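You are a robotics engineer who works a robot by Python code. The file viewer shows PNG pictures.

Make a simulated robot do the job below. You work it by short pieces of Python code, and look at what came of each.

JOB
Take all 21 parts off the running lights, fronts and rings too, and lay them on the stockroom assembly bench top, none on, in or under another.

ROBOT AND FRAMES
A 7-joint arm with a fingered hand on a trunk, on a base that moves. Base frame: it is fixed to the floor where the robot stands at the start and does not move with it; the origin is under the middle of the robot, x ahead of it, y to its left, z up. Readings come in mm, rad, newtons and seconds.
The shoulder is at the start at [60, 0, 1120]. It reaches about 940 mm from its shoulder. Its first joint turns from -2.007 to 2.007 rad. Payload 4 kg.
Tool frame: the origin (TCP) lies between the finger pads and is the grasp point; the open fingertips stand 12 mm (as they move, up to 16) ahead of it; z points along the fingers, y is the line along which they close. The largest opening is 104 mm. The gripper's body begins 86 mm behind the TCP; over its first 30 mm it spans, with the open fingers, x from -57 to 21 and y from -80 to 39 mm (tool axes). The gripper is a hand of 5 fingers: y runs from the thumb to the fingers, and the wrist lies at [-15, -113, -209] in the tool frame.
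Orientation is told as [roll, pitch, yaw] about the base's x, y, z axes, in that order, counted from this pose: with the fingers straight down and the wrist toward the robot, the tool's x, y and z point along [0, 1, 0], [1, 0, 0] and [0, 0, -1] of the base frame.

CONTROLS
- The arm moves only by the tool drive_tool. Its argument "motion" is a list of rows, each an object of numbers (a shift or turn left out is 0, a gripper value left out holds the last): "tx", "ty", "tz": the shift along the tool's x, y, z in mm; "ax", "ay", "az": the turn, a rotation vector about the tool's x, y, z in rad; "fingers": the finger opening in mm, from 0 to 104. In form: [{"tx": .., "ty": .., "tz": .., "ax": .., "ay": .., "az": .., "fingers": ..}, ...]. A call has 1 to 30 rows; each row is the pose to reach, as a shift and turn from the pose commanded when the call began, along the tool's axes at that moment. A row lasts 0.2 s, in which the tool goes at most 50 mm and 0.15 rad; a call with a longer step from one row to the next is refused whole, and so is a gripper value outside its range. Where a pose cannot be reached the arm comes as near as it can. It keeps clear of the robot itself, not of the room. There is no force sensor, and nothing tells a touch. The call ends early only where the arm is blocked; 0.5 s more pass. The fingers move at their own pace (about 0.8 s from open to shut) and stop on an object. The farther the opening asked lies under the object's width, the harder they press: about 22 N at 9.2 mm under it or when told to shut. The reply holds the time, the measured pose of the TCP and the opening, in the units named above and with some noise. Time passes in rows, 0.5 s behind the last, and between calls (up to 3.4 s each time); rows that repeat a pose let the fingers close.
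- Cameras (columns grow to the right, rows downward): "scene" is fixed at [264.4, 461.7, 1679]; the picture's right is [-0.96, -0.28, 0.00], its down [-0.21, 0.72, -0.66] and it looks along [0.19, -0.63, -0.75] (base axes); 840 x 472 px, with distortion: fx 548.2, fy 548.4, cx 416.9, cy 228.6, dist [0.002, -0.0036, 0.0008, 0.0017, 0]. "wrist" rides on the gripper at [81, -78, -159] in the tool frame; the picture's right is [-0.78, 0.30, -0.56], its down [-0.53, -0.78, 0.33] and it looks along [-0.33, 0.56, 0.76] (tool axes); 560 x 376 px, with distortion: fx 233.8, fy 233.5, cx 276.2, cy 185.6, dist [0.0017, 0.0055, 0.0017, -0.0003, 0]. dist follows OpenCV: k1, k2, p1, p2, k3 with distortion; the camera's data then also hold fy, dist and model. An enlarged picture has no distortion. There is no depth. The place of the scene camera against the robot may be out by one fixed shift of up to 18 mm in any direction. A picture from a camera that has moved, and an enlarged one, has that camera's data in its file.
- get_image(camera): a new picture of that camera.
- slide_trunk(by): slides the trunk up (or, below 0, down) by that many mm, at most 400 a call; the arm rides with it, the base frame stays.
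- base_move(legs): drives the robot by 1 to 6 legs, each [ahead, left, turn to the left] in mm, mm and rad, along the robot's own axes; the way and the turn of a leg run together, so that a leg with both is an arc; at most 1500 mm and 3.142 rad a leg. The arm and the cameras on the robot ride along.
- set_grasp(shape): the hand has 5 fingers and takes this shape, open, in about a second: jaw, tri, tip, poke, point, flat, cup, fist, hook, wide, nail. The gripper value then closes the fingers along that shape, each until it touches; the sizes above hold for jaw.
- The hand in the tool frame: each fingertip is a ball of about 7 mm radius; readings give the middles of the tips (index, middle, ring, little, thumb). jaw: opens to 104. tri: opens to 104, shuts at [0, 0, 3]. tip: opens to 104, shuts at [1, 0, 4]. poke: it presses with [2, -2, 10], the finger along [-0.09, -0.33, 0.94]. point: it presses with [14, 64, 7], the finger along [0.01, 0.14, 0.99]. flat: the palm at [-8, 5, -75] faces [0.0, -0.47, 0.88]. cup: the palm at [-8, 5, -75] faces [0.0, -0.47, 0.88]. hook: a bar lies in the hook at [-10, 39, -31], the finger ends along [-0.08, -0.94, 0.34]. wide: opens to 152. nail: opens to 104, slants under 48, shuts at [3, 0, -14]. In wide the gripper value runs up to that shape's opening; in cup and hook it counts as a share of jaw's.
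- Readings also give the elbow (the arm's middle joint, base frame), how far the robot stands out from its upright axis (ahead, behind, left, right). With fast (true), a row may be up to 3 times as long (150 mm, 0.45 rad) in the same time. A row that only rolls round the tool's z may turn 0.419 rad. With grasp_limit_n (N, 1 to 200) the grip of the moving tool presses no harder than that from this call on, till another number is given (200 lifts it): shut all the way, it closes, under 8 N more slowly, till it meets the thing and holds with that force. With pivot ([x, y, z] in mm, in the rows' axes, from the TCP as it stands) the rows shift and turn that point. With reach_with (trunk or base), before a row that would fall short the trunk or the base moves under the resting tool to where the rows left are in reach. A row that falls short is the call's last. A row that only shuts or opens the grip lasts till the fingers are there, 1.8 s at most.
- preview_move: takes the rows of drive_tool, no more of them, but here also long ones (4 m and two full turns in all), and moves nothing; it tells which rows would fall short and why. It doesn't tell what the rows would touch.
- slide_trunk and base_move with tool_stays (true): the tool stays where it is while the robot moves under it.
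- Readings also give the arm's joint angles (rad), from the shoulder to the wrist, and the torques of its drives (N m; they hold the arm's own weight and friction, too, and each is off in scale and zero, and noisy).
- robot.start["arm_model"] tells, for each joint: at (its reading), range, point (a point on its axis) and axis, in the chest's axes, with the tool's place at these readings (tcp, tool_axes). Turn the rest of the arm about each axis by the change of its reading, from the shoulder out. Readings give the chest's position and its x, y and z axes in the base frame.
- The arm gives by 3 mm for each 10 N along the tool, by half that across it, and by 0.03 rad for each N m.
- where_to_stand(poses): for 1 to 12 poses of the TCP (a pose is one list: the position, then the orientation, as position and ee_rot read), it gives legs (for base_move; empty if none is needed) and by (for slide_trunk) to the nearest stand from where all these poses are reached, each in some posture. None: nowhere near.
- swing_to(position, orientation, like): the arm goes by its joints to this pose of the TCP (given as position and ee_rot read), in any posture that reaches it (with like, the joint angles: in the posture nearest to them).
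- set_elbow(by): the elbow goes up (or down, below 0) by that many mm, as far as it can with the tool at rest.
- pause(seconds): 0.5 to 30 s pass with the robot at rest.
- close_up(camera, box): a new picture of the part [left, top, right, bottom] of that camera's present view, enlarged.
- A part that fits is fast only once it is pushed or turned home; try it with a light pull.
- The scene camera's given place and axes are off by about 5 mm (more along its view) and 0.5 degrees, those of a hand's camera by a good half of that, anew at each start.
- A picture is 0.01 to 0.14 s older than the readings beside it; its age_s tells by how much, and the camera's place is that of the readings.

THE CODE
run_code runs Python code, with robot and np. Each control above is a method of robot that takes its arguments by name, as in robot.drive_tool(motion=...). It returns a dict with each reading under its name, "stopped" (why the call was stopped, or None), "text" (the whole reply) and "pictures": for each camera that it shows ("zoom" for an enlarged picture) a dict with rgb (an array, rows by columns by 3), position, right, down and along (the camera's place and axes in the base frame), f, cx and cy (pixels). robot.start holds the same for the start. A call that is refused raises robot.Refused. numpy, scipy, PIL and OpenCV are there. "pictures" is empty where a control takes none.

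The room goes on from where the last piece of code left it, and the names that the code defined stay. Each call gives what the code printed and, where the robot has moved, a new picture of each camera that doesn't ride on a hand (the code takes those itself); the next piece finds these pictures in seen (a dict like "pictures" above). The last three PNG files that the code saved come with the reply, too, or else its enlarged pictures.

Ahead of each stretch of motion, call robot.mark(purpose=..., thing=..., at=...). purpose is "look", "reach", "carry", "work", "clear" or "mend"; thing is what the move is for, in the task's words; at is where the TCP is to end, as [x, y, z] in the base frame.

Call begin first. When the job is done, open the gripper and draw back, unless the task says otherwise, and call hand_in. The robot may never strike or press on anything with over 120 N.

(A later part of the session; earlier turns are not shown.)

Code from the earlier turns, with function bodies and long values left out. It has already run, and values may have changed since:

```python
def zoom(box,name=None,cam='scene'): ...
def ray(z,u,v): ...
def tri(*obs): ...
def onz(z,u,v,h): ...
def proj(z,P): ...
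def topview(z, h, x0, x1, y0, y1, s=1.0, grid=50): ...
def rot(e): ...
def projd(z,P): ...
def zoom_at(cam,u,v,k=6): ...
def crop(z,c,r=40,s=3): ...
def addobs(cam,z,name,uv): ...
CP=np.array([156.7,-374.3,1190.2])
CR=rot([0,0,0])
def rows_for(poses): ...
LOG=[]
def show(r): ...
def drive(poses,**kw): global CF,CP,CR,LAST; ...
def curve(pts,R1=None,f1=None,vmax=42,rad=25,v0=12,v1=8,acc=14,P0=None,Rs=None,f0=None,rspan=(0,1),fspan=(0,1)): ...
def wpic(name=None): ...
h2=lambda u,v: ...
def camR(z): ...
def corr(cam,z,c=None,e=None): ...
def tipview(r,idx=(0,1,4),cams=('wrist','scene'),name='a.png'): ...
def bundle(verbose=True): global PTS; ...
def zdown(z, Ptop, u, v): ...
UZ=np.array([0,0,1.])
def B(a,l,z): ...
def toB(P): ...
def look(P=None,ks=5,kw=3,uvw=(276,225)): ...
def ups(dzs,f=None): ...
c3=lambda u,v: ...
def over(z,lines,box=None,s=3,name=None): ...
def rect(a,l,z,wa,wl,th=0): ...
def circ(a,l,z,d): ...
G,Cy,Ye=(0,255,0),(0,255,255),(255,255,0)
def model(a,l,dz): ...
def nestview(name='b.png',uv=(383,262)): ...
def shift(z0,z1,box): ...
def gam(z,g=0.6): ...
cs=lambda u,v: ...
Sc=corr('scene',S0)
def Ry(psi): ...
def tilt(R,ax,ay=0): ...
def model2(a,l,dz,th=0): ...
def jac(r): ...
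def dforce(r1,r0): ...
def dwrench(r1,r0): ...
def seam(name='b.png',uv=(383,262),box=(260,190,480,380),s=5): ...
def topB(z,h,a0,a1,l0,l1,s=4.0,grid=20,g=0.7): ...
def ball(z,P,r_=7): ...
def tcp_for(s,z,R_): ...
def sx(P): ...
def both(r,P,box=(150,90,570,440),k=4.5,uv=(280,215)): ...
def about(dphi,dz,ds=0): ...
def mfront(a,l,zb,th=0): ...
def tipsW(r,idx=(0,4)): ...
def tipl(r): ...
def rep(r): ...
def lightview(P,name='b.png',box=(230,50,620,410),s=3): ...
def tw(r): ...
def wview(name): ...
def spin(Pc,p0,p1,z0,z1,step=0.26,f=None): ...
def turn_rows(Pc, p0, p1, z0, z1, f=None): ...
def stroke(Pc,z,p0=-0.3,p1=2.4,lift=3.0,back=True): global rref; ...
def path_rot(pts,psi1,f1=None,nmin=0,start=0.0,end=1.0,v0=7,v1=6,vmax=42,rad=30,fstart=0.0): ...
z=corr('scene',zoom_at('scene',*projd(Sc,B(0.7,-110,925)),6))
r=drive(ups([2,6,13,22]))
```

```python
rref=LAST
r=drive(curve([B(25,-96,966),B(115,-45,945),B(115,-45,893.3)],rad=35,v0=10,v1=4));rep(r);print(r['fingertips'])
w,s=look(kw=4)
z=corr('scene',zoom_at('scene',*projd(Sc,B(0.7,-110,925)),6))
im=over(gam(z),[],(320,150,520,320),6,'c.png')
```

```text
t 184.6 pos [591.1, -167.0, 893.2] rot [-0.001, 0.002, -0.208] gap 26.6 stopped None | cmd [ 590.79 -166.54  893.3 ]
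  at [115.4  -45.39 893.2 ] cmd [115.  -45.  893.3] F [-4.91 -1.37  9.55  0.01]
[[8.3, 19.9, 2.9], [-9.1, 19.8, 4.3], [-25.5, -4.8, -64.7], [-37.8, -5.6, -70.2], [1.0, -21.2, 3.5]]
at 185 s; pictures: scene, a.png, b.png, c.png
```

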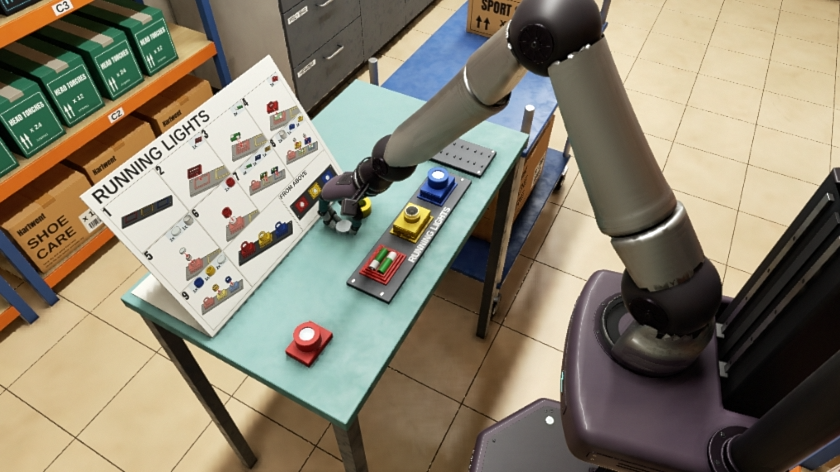

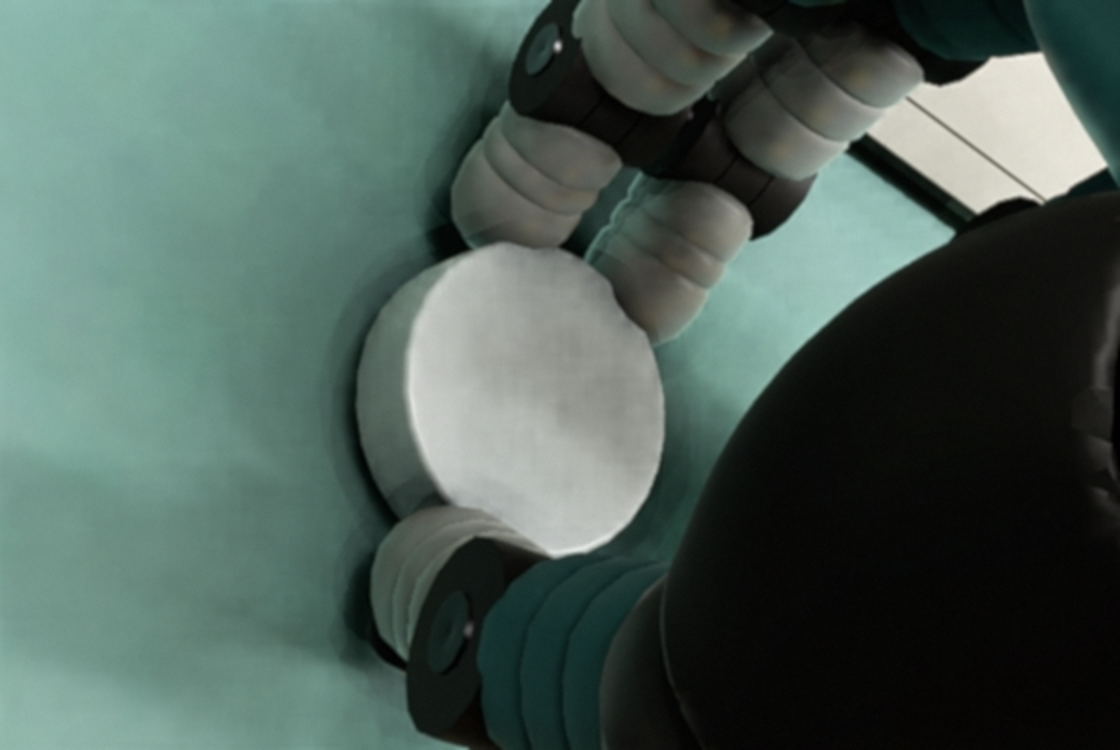

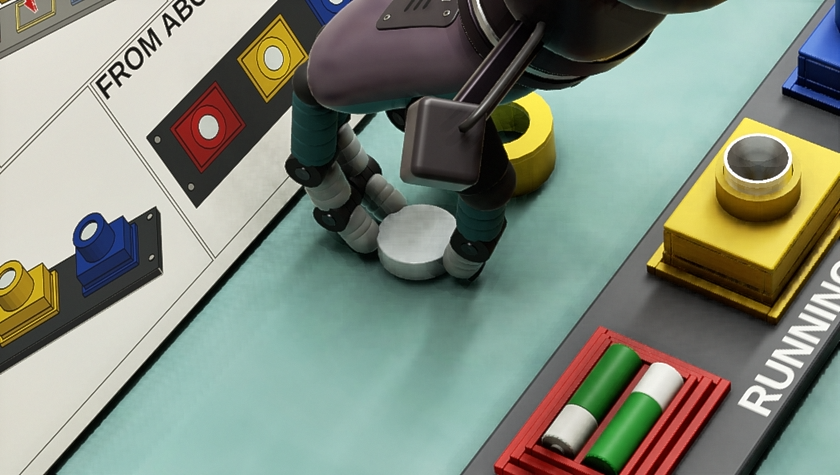

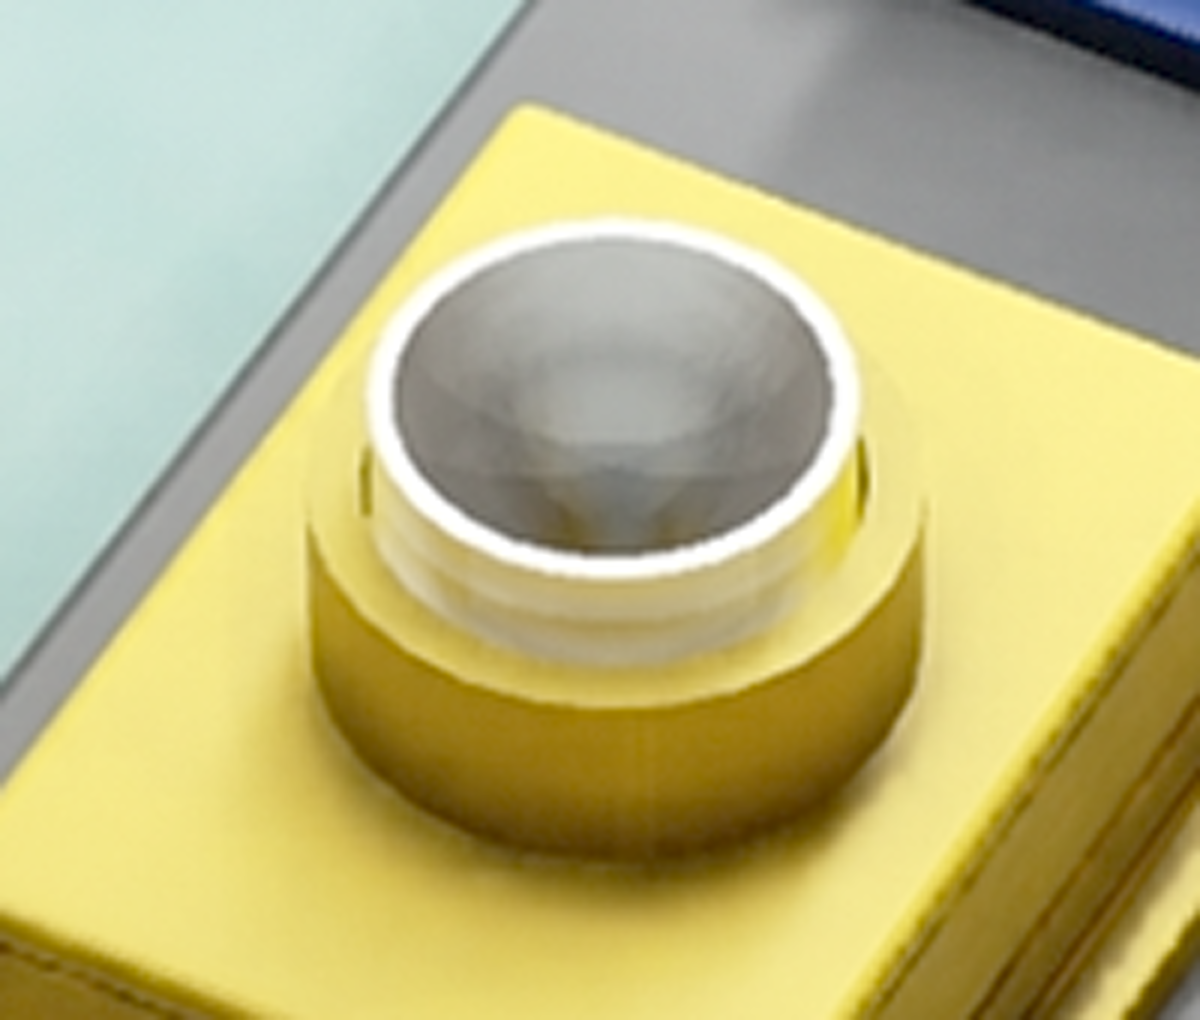

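```python
def ball(z,P,R):
    d=P-z['position'];d/=np.linalg.norm(d);e1=np.cross(d,UZ);e1/=np.linalg.norm(e1);e2=np.cross(d,e1)
    return [P+R*(np.cos(t)*e1+np.sin(t)*e2) for t in np.linspace(0,2*np.pi,37)]
zs=corr('scene',zoom_at('scene',*projd(Sc,CP),6))
zw=corr('wrist',zoom_at('wrist',276,225,5))
rd=zs['rd'];T=tipsW(rd,(0,1,4));print([toB(t) for t in T])
over(gam(zs),[(ball(zs,t,7),G) for t in T],(290,130,550,330),4.5,'a.png')
over(gam(zw),[(ball(zw,t,7),G) for t in T],None,2,'b.png')
z=corr('scene',zoom_at('scene',*projd(Sc,B(0.7,-110,925)),6))
im=over(gam(z),[(circ(0.2,-110,935.2,25.8),(255,0,0)),(circ(0.2,-110,928.7,32.5),(255,0,0)),(circ(0.2,-110,916.6,32.5),G)],(320,150,520,320),6,'c.png')
```

```text
Traceback (most recent call last):
  File "code86", line 6, in <module>
    rd=zs['rd'];T=tipsW(rd,(0,1,4));print([toB(t) for t in T])
                  ~~~~~^^^^^^^^^^^^
  File "code53", line 2, in tipsW
    def tipsW(r,idx=(0,4)): return [np.array(r['position'])+rot(r['ee_rot'])@np.array(r['fingertips'][i]) for i in idx]
                                                            ~~~^^^^^^^^^^^^^
  File "code7", line 5, in rot
    def rot(e): return Ro.from_euler('xyz',e).as_matrix()@R0
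                       ~~~~~~~~~~~~~^^^^^^^^^
ValueError: Expected `angles` to be at most 2-dimensional with width equal to number of axes specified, got () for shape
at 185 s; pictures: 329_zoom.png, 330_zoom.png
```

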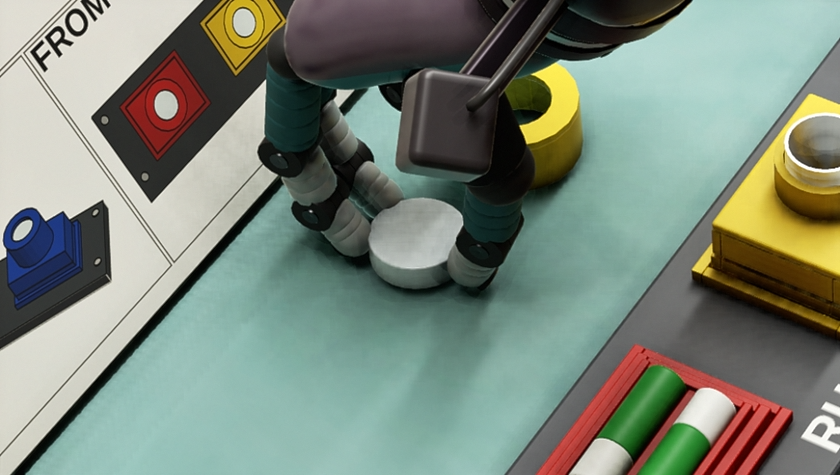

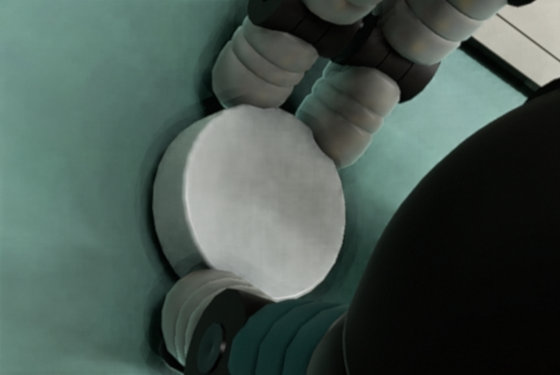

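```python
T=tipsW(LAST,(0,1,4));print([toB(t) for t in T])
L=[(circ(115.4,-45.4,893.2+0.8,32.3),(255,0,0)),(circ(115.4,-45.4,893.2-8.8,32.3),(255,0,0))]
over(gam(zs),[(ball(zs,t,7),G) for t in T]+L,(290,130,550,330),4,'a.png')
over(gam(zw),[(ball(zw,t,7),G) for t in T]+L,None,2,'b.png')
z=corr('scene',zoom_at('scene',*projd(Sc,B(0.7,-110,925)),6))
im=over(gam(z),[(circ(0.2,-110,935.2,25.8),(255,0,0)),(circ(0.2,-110,928.7,32.5),(255,0,0)),(circ(0.2,-110,916.6,32.5),G)],(320,150,520,320),6,'c.png')
```

```text
[array([135.29, -37.08, 890.25]), array([135.2 , -54.48, 888.87]), array([ 94.19, -44.4 , 889.74])]
at 185 s; pictures: a.png, b.png, c.png
```

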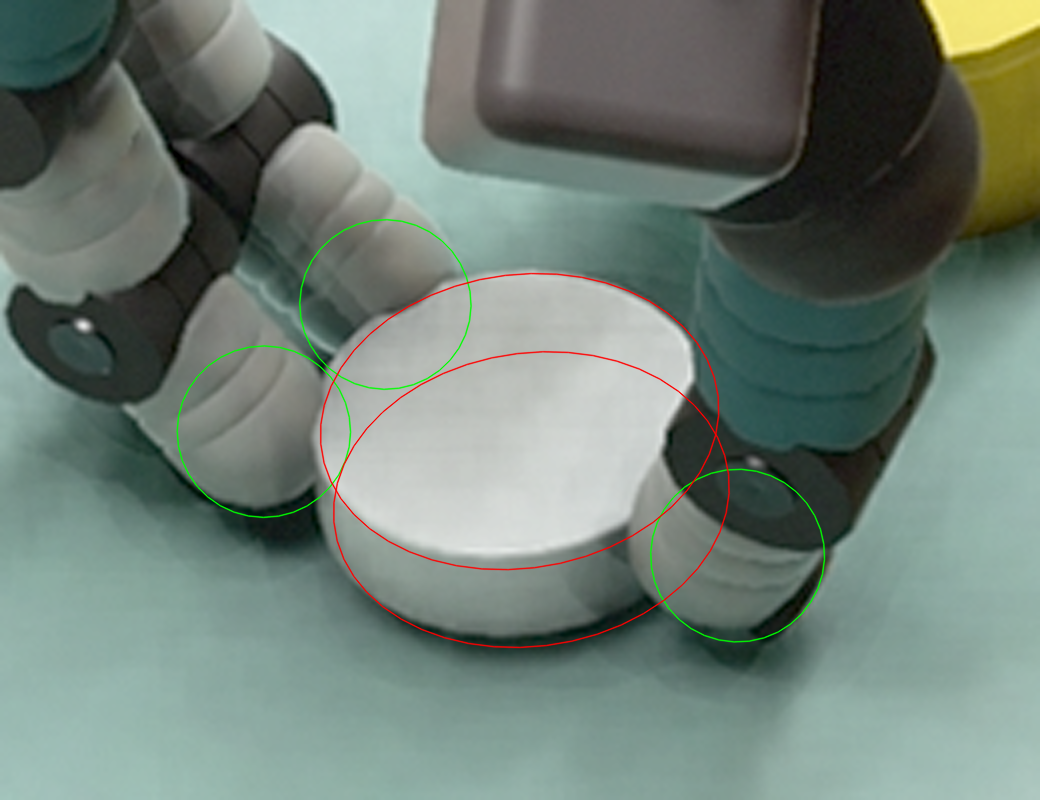

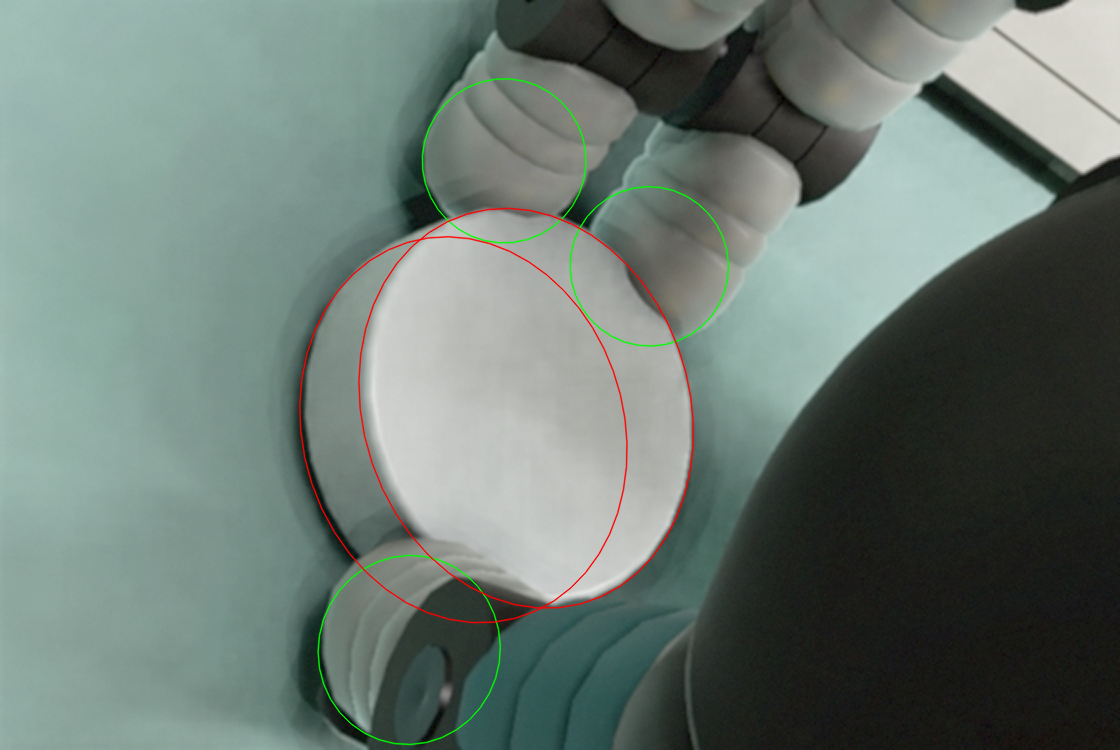

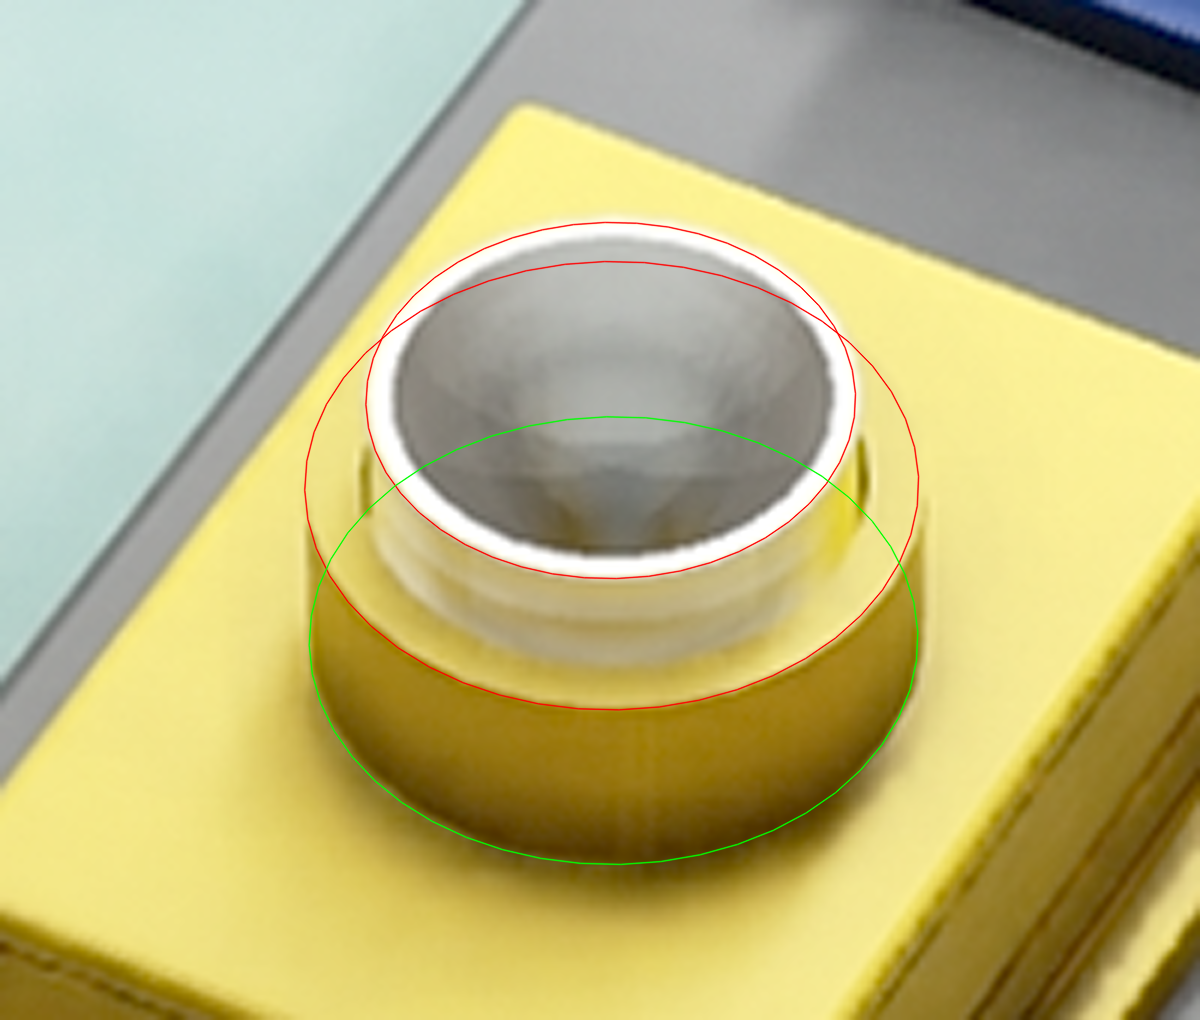

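```python
robot.mark(purpose='clear',thing='yellow lens',at=list(B(115,-45,920)))
r=drive([(CP,CR,42)])
robot.mark(purpose='reach',thing='yellow front',at=list(B(0.4,-110,915.3)))
r=drive(curve([B(115,-45,930),B(70,-72,960),B(0.4,-110,960),B(0.4,-110,915.3)],None,66,rad=22,v0=10,v1=6,fspan=(0.3,1)))
print(r['fingertips'])
w,s=look()
```

```text
t 186.1 pos [591.0, -167.0, 893.1] rot [-0.001, 0.002, -0.208] gap 42.0 stopped None | cmd [ 590.79 -166.54  893.3 ]
t 188.2 pos [466.2, -206.5, 914.1] rot [-0.001, 0.004, -0.208] gap 64.8 stopped None | cmd [ 465.21 -206.4   915.3 ]
[[8.4, 39.8, 4.8], [-7.7, 40.1, 4.6], [-25.4, -7.7, -55.4], [-36.7, -8.0, -62.2], [0.2, -41.5, 2.6]]
at 188 s; pictures: scene, a.png, b.png
```

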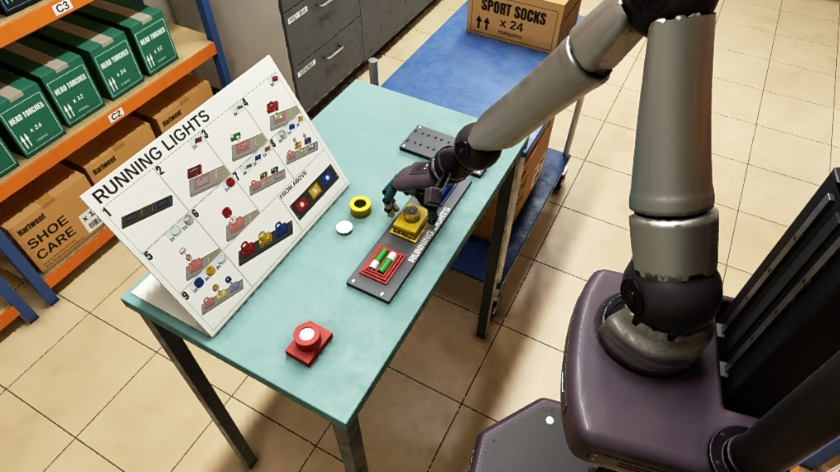

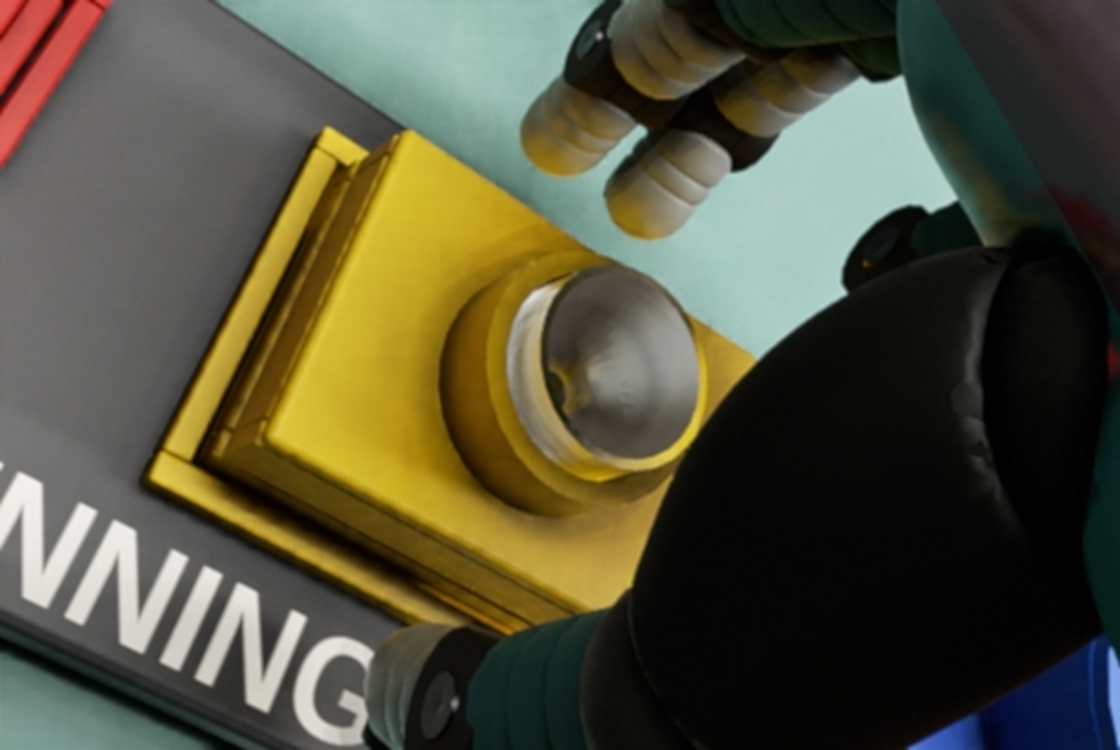

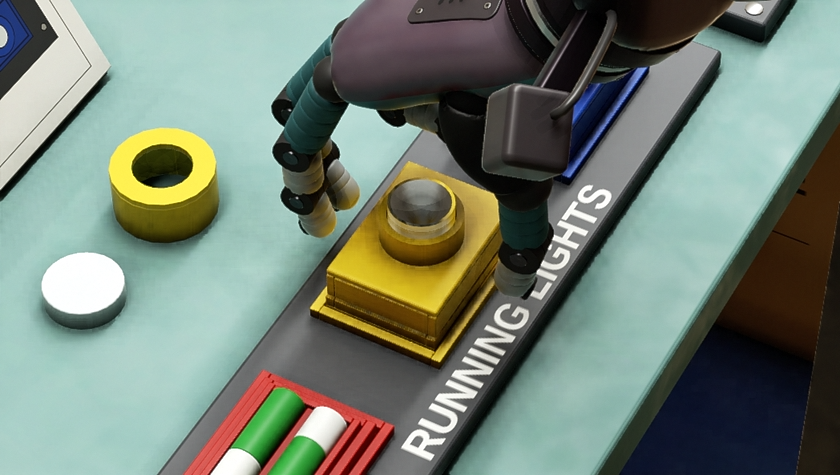

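```python
r=drive([(CP,CR,0)],grasp_limit_n=12);print(r['fingertips']);rref=r
robot.mark(purpose='carry',thing='yellow front',at=list(B(26,112,893.3)))
r=drive(ups([2,5,10,17,26]));rep(r)
w,s=look()
```

```text
t 190.1 pos [466.7, -206.5, 914.2] rot [-0.001, 0.002, -0.208] gap 40.9 stopped None | cmd [ 465.21 -206.4   915.3 ]
[[9.0, 26.6, 3.8], [-9.5, 26.5, 4.1], [-25.4, -7.1, -61.0], [-35.8, -8.4, -67.1], [-0.5, -30.7, 3.3]]
t 191.6 pos [464.1, -207.6, 941.1] rot [-0.001, 0.002, -0.208] gap 40.0 stopped None | cmd [ 465.21 -206.4   941.3 ]
  at [  -0.44 -111.41  941.1 ] cmd [   0.4 -110.   941.3] F [ 0.12  0.2   1.27 -0.03]
at 192 s; pictures: scene, a.png, b.png
```

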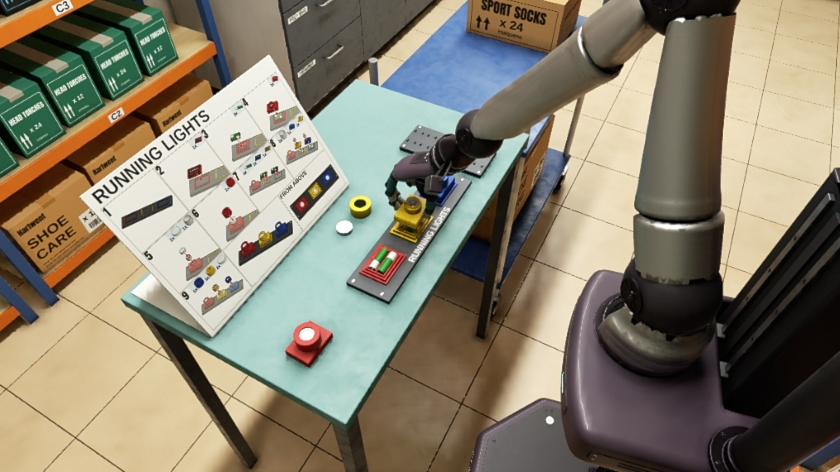

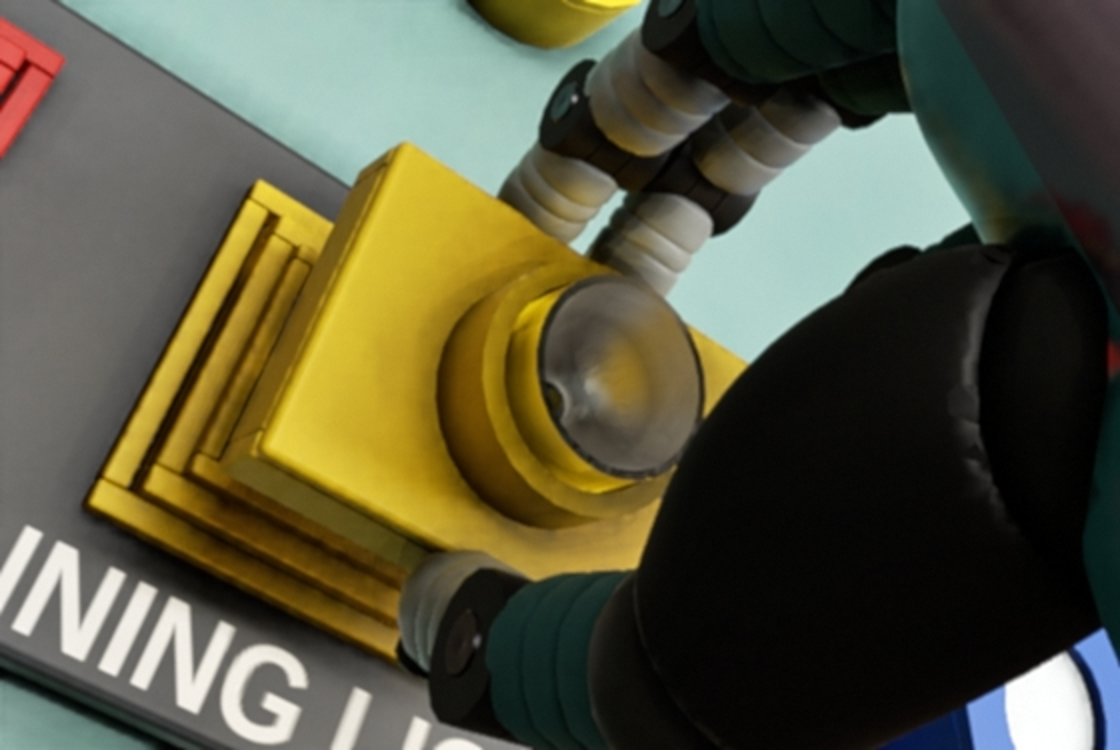

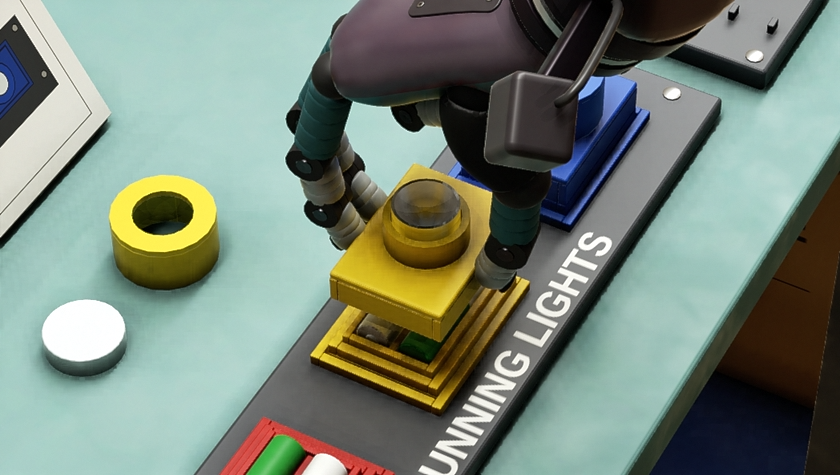

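```python
r=drive(curve([B(8,-60,946),B(26,112,940),B(26,112,893.2)],rad=35,v0=10,v1=4));print(r['fingertips'])
w,s=look()
```

```text
t 194.6 pos [534.6, 5.0, 894.5] rot [-0.001, 0.002, -0.208] gap 40.0 stopped None | cmd [536.23   5.49 893.2 ]
[[9.0, 26.6, 3.8], [-8.5, 26.1, 4.1], [-25.0, -4.6, -65.0], [-36.9, -5.7, -70.4], [-0.5, -30.7, 3.3]]
at 195 s; pictures: scene, a.png, b.png
```

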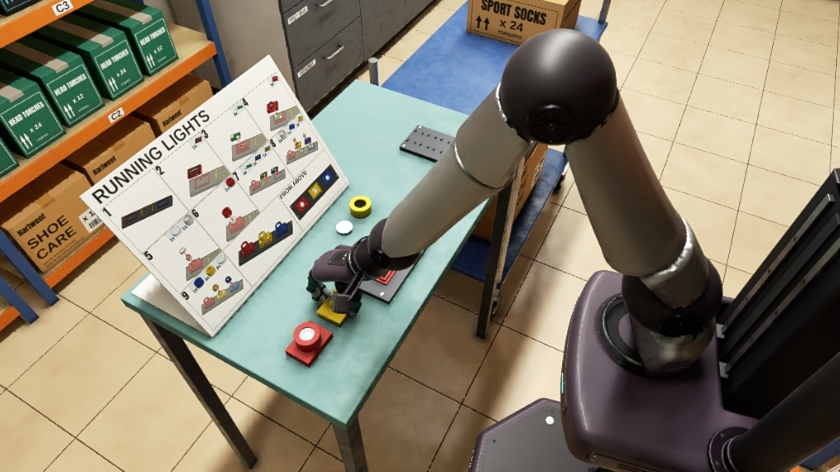

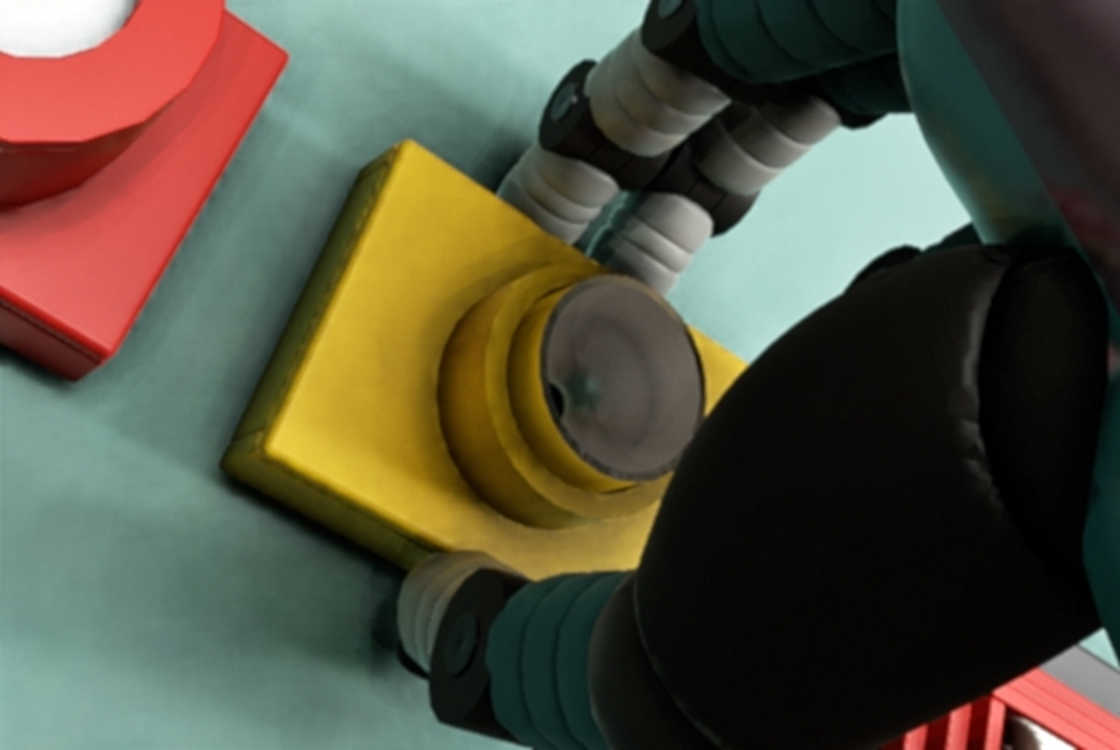

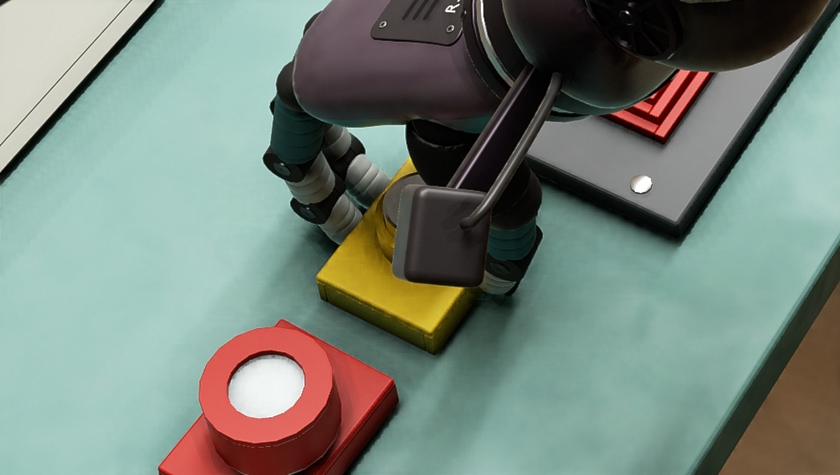

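```python
z=corr('scene',zoom_at('scene',*projd(Sc,B(26,196,905)),6))
over(gam(z),mfront(26,196.3,881.5),(230,50,620,410),3,'a.png')
Cr=B(26,196.3,0)
poses=[(B(26,112,945),Ry(0),None),(Cr+UZ*945,Ry(-0.3),None),(Cr+UZ*910,Ry(-0.3),None)]+[(Cr+UZ*910,Ry(p),None) for p in np.linspace(0,2.7,10)]
print(robot.preview_move(motion=rows_for(poses))['text'])
print(LAST['joints'] if 'joints' in LAST else LAST.keys())
```

```text
every row is in reach
fingertips at the last pose, as now bent (base frame): [[527.0, 98.0, 906.0], [539.0, 111.0, 906.0], [573.0, 105.0, 975.0], [580.0, 114.0, 981.0], [578.0, 69.0, 907.0]]
dict_keys(['stopped', 'text', 't', 'position', 'ee_rot', 'finger_gap', 'shape', 'fingertips', 'joint angles', 'joint torques', 'elbow', "joints allow a turn about the tool's z of", 'trunk travel left (down, up)', 'robot x, y, heading', 'stands out', 'chest position', 'chest axes', 'pictures'])
at 195 s; pictures: scene, a.png
```

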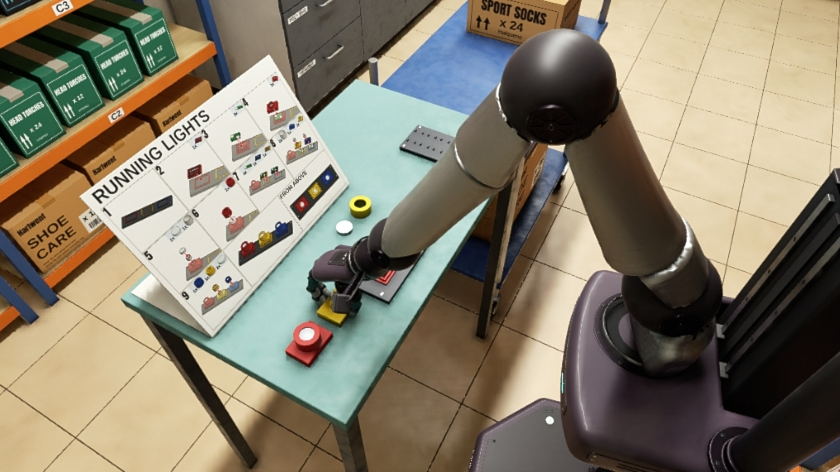

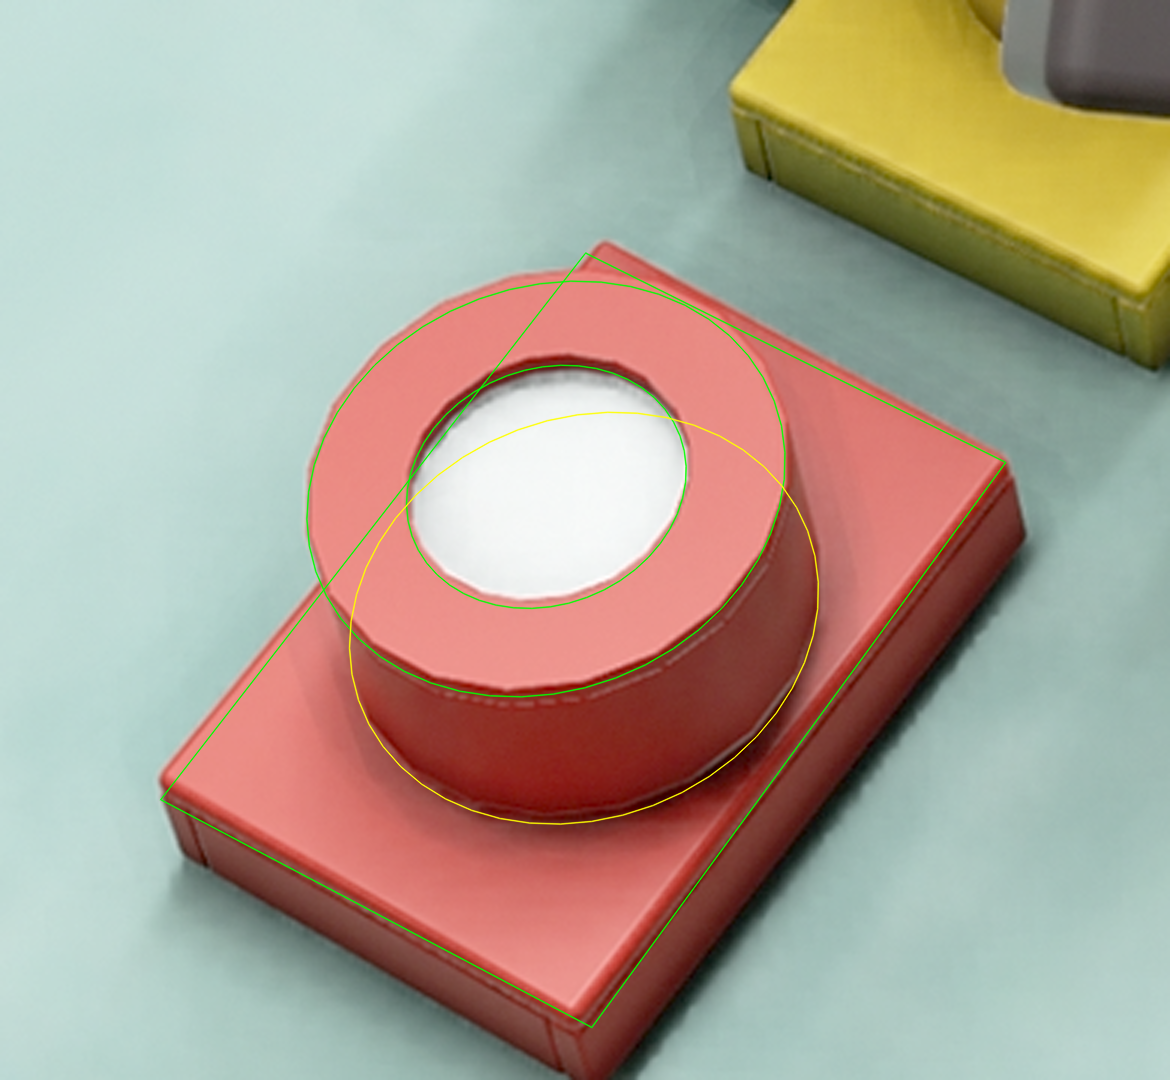

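```python
r=drive([(CP-UZ*1.3,CR,None),(CP-UZ*1.3,CR,58)])
Cr=B(26.2,195.8,0)
robot.mark(purpose='reach',thing='red ring',at=list(Cr+UZ*910))
r=drive(curve([B(26,112,942),Cr+UZ*942,Cr+UZ*910],rad=22,v0=10,v1=6))
print(r['joint angles'],r["joints allow a turn about the tool's z of"],r['elbow'])
print(robot.preview_move(motion=rows_for([(CP,Ry(p),None) for p in np.linspace(0.3,3.4,12)]))['text'])
w,s=look()
```

```text
t 196.2 pos [536.3, 5.5, 891.5] rot [-0.003, 0.002, -0.208] gap 60.4 stopped None | cmd [536.23   5.49 891.9 ]
t 198.2 pos [554.1, 87.4, 909.7] rot [-0.003, 0.002, -0.208] gap 58.7 stopped None | cmd [553.78  87.43 910.  ]
[-0.707, 0.668, -0.564, 1.958, 0.543, 0.028, 0.016] [3.142, -4.014] [225.6, 141.9, 1394.6]
every row is in reach
fingertips at the last pose, as now bent (base frame): [[518.0, 77.0, 906.0], [517.0, 95.0, 906.0], [560.0, 113.0, 965.0], [560.0, 124.0, 972.0], [592.0, 89.0, 907.0]]
at 198 s; pictures: scene, a.png, b.png
```

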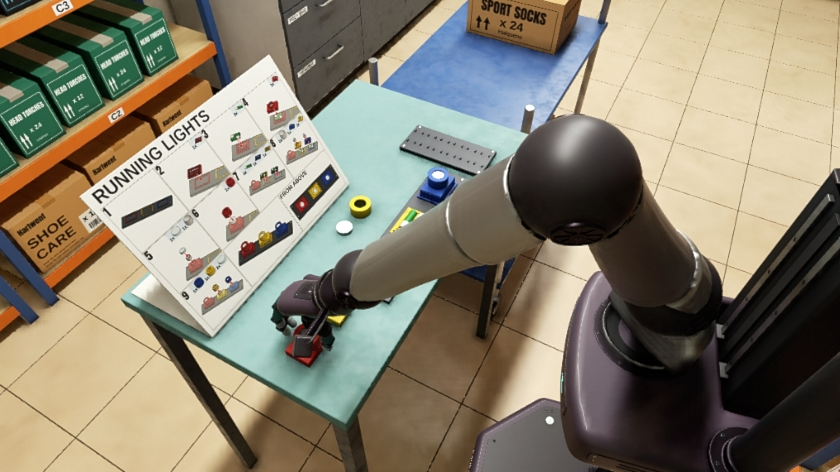

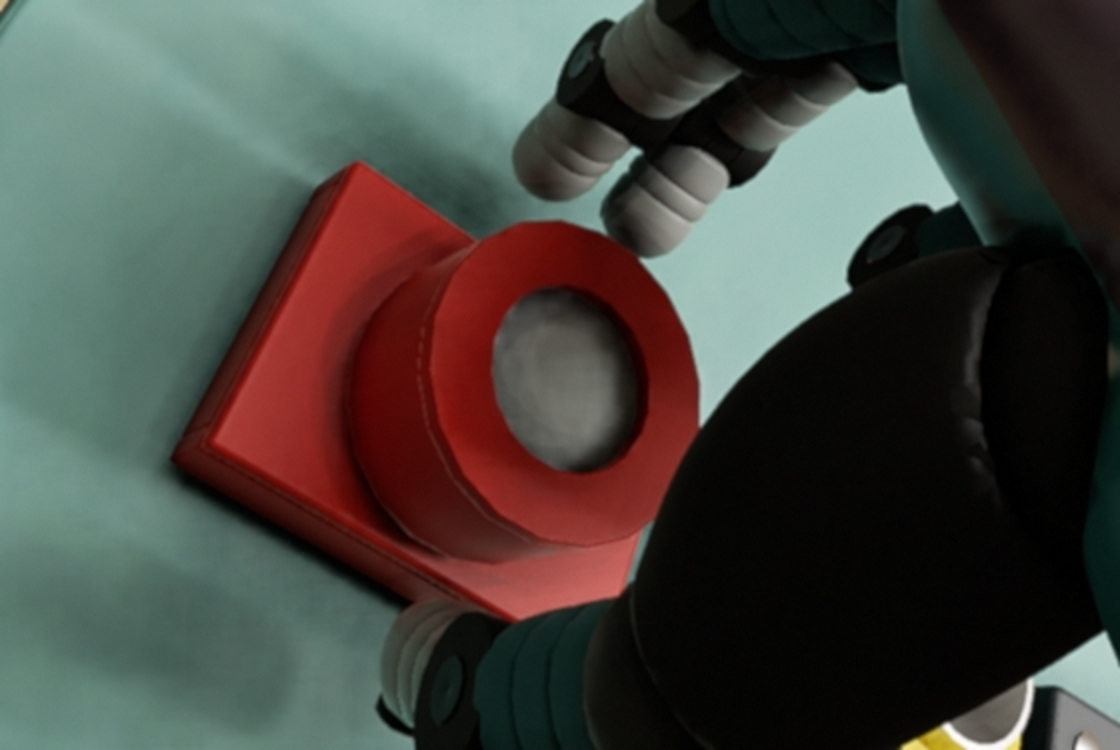

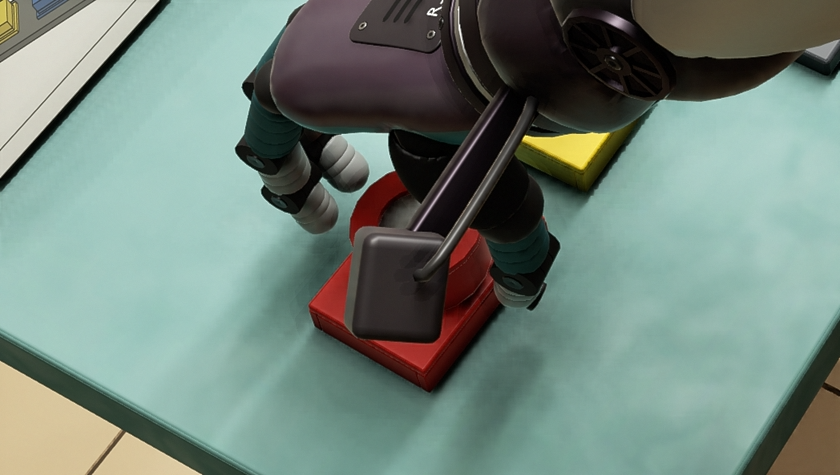

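```python
robot.mark(purpose='work',thing='red ring',at=list(Cr+UZ*910))
r=drive([(CP,CR,0)],grasp_limit_n=16);rref=r
r=drive([(Cr+UZ*907.5,Ry(0.02),None)]+turn_rows(Cr,0.02,0.8,907.5,907.5));rep(r);tw(r)
w,s=look()
over(gam(s),mfront(26,195.7,881.5),(230,50,620,410),3,'b.png')
```

```text
t 200.5 pos [554.3, 86.9, 909.5] rot [-0.003, 0.002, -0.208] gap 32.8 stopped None | cmd [553.78  87.43 910.  ]
t 202.2 pos [552.4, 87.6, 911.2] rot [-0.003, -0.002, 0.588] gap 33.1 stopped None | cmd [553.78  87.43 907.5 ]
  at [ 24.81 195.68 911.2 ] cmd [ 26.2 195.8 907.5] F [-2.35  3.83  0.43  0.5 ]
   dpsi -0.0034 j7 -0.09 tips x 9.2 1.1
at 202 s; pictures: scene, a.png, b.png
```

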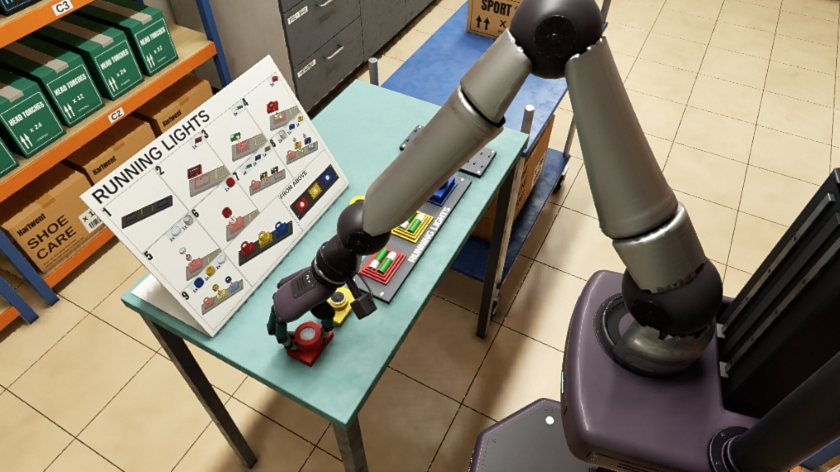

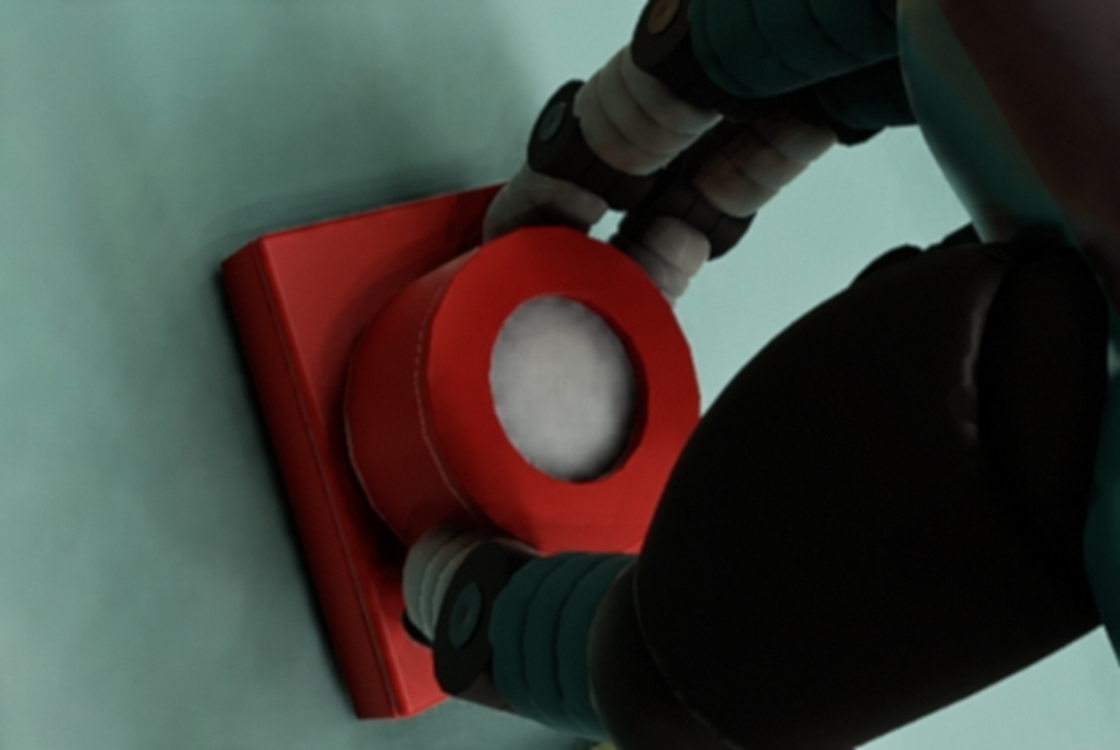

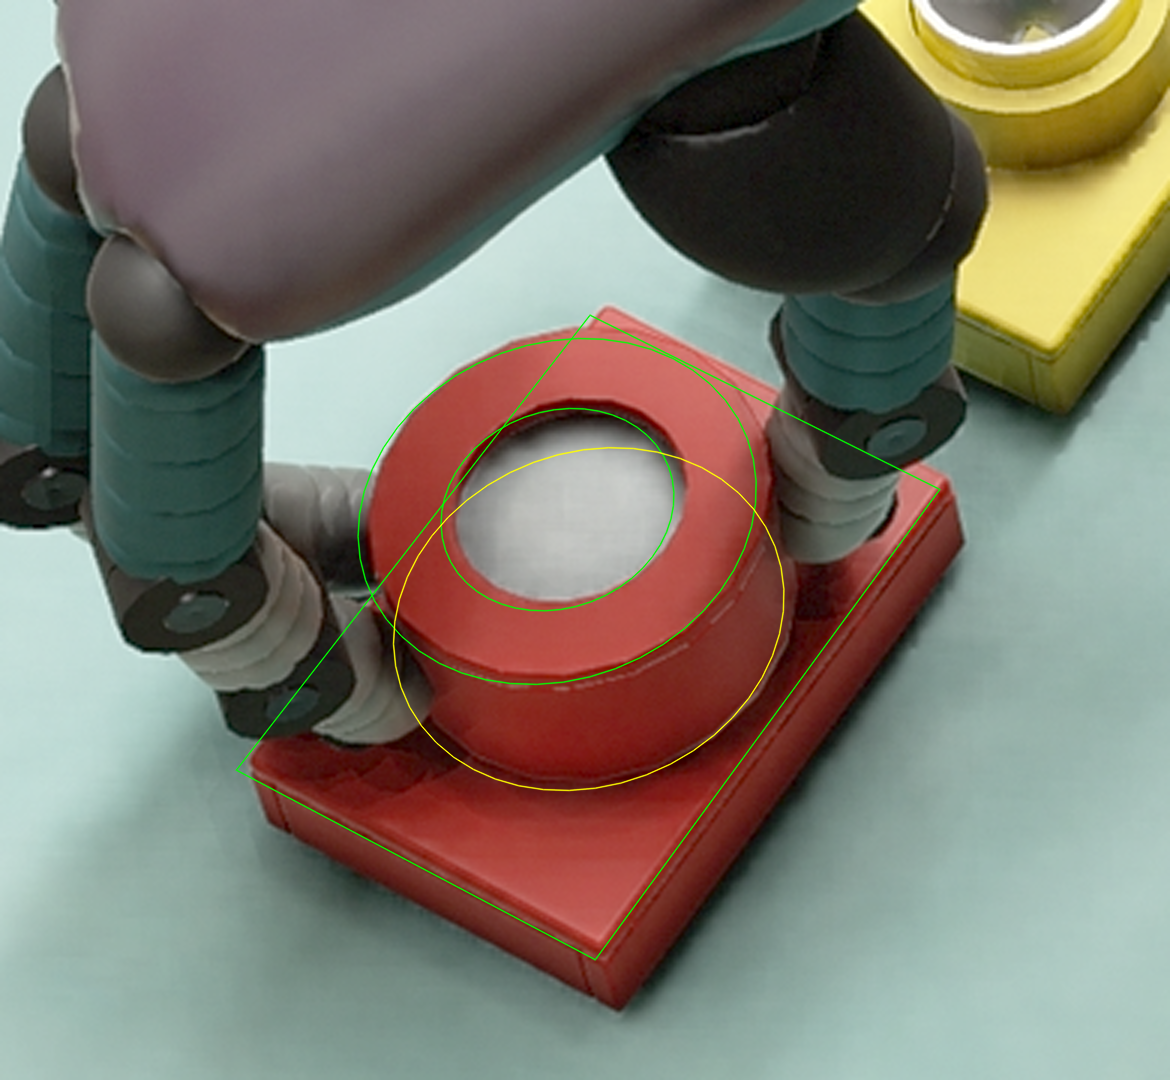

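```python
Cr=B(25.7,195.6,0)
r=drive([(Cr+UZ*908,Ry(0.9),None)]+turn_rows(Cr,0.9,3.2,908,908));tw(r);print(r['joint angles'],r['elbow'])
def stroke2(Pc,zg,zt,p0,p1,pprev):
    # let go, turn back, grip at zg, turn with the tool commanded to zt
    drive([(Pc+UZ*zg,CR,56),(Pc+UZ*zg,CR,56)]+turn_rows(Pc,pprev,p0,zg,zg))
    r=drive([(Pc+UZ*zg,CR,0),(Pc+UZ*zt,Ry(p0+0.08),None)]+turn_rows(Pc,p0+0.08,p1,zt,zt));tw(r);return r
w,s=look()
over(gam(s),mfront(25.7,195.6,881.5),(230,50,620,410),3,'b.png')
```

```text
t 205.0 pos [553.7, 87.5, 910.9] rot [0.002, -0.004, 2.987] gap 32.5 stopped None | cmd [553.25  87.34 908.  ]
   dpsi -0.0044 j7 -0.03 tips x 9.2 -1.0
[0.312, 1.332, 1.121, 1.007, -0.684, 1.822, -2.396] [381.8, -106.0, 1202.0]
at 205 s; pictures: scene, a.png, b.png
```

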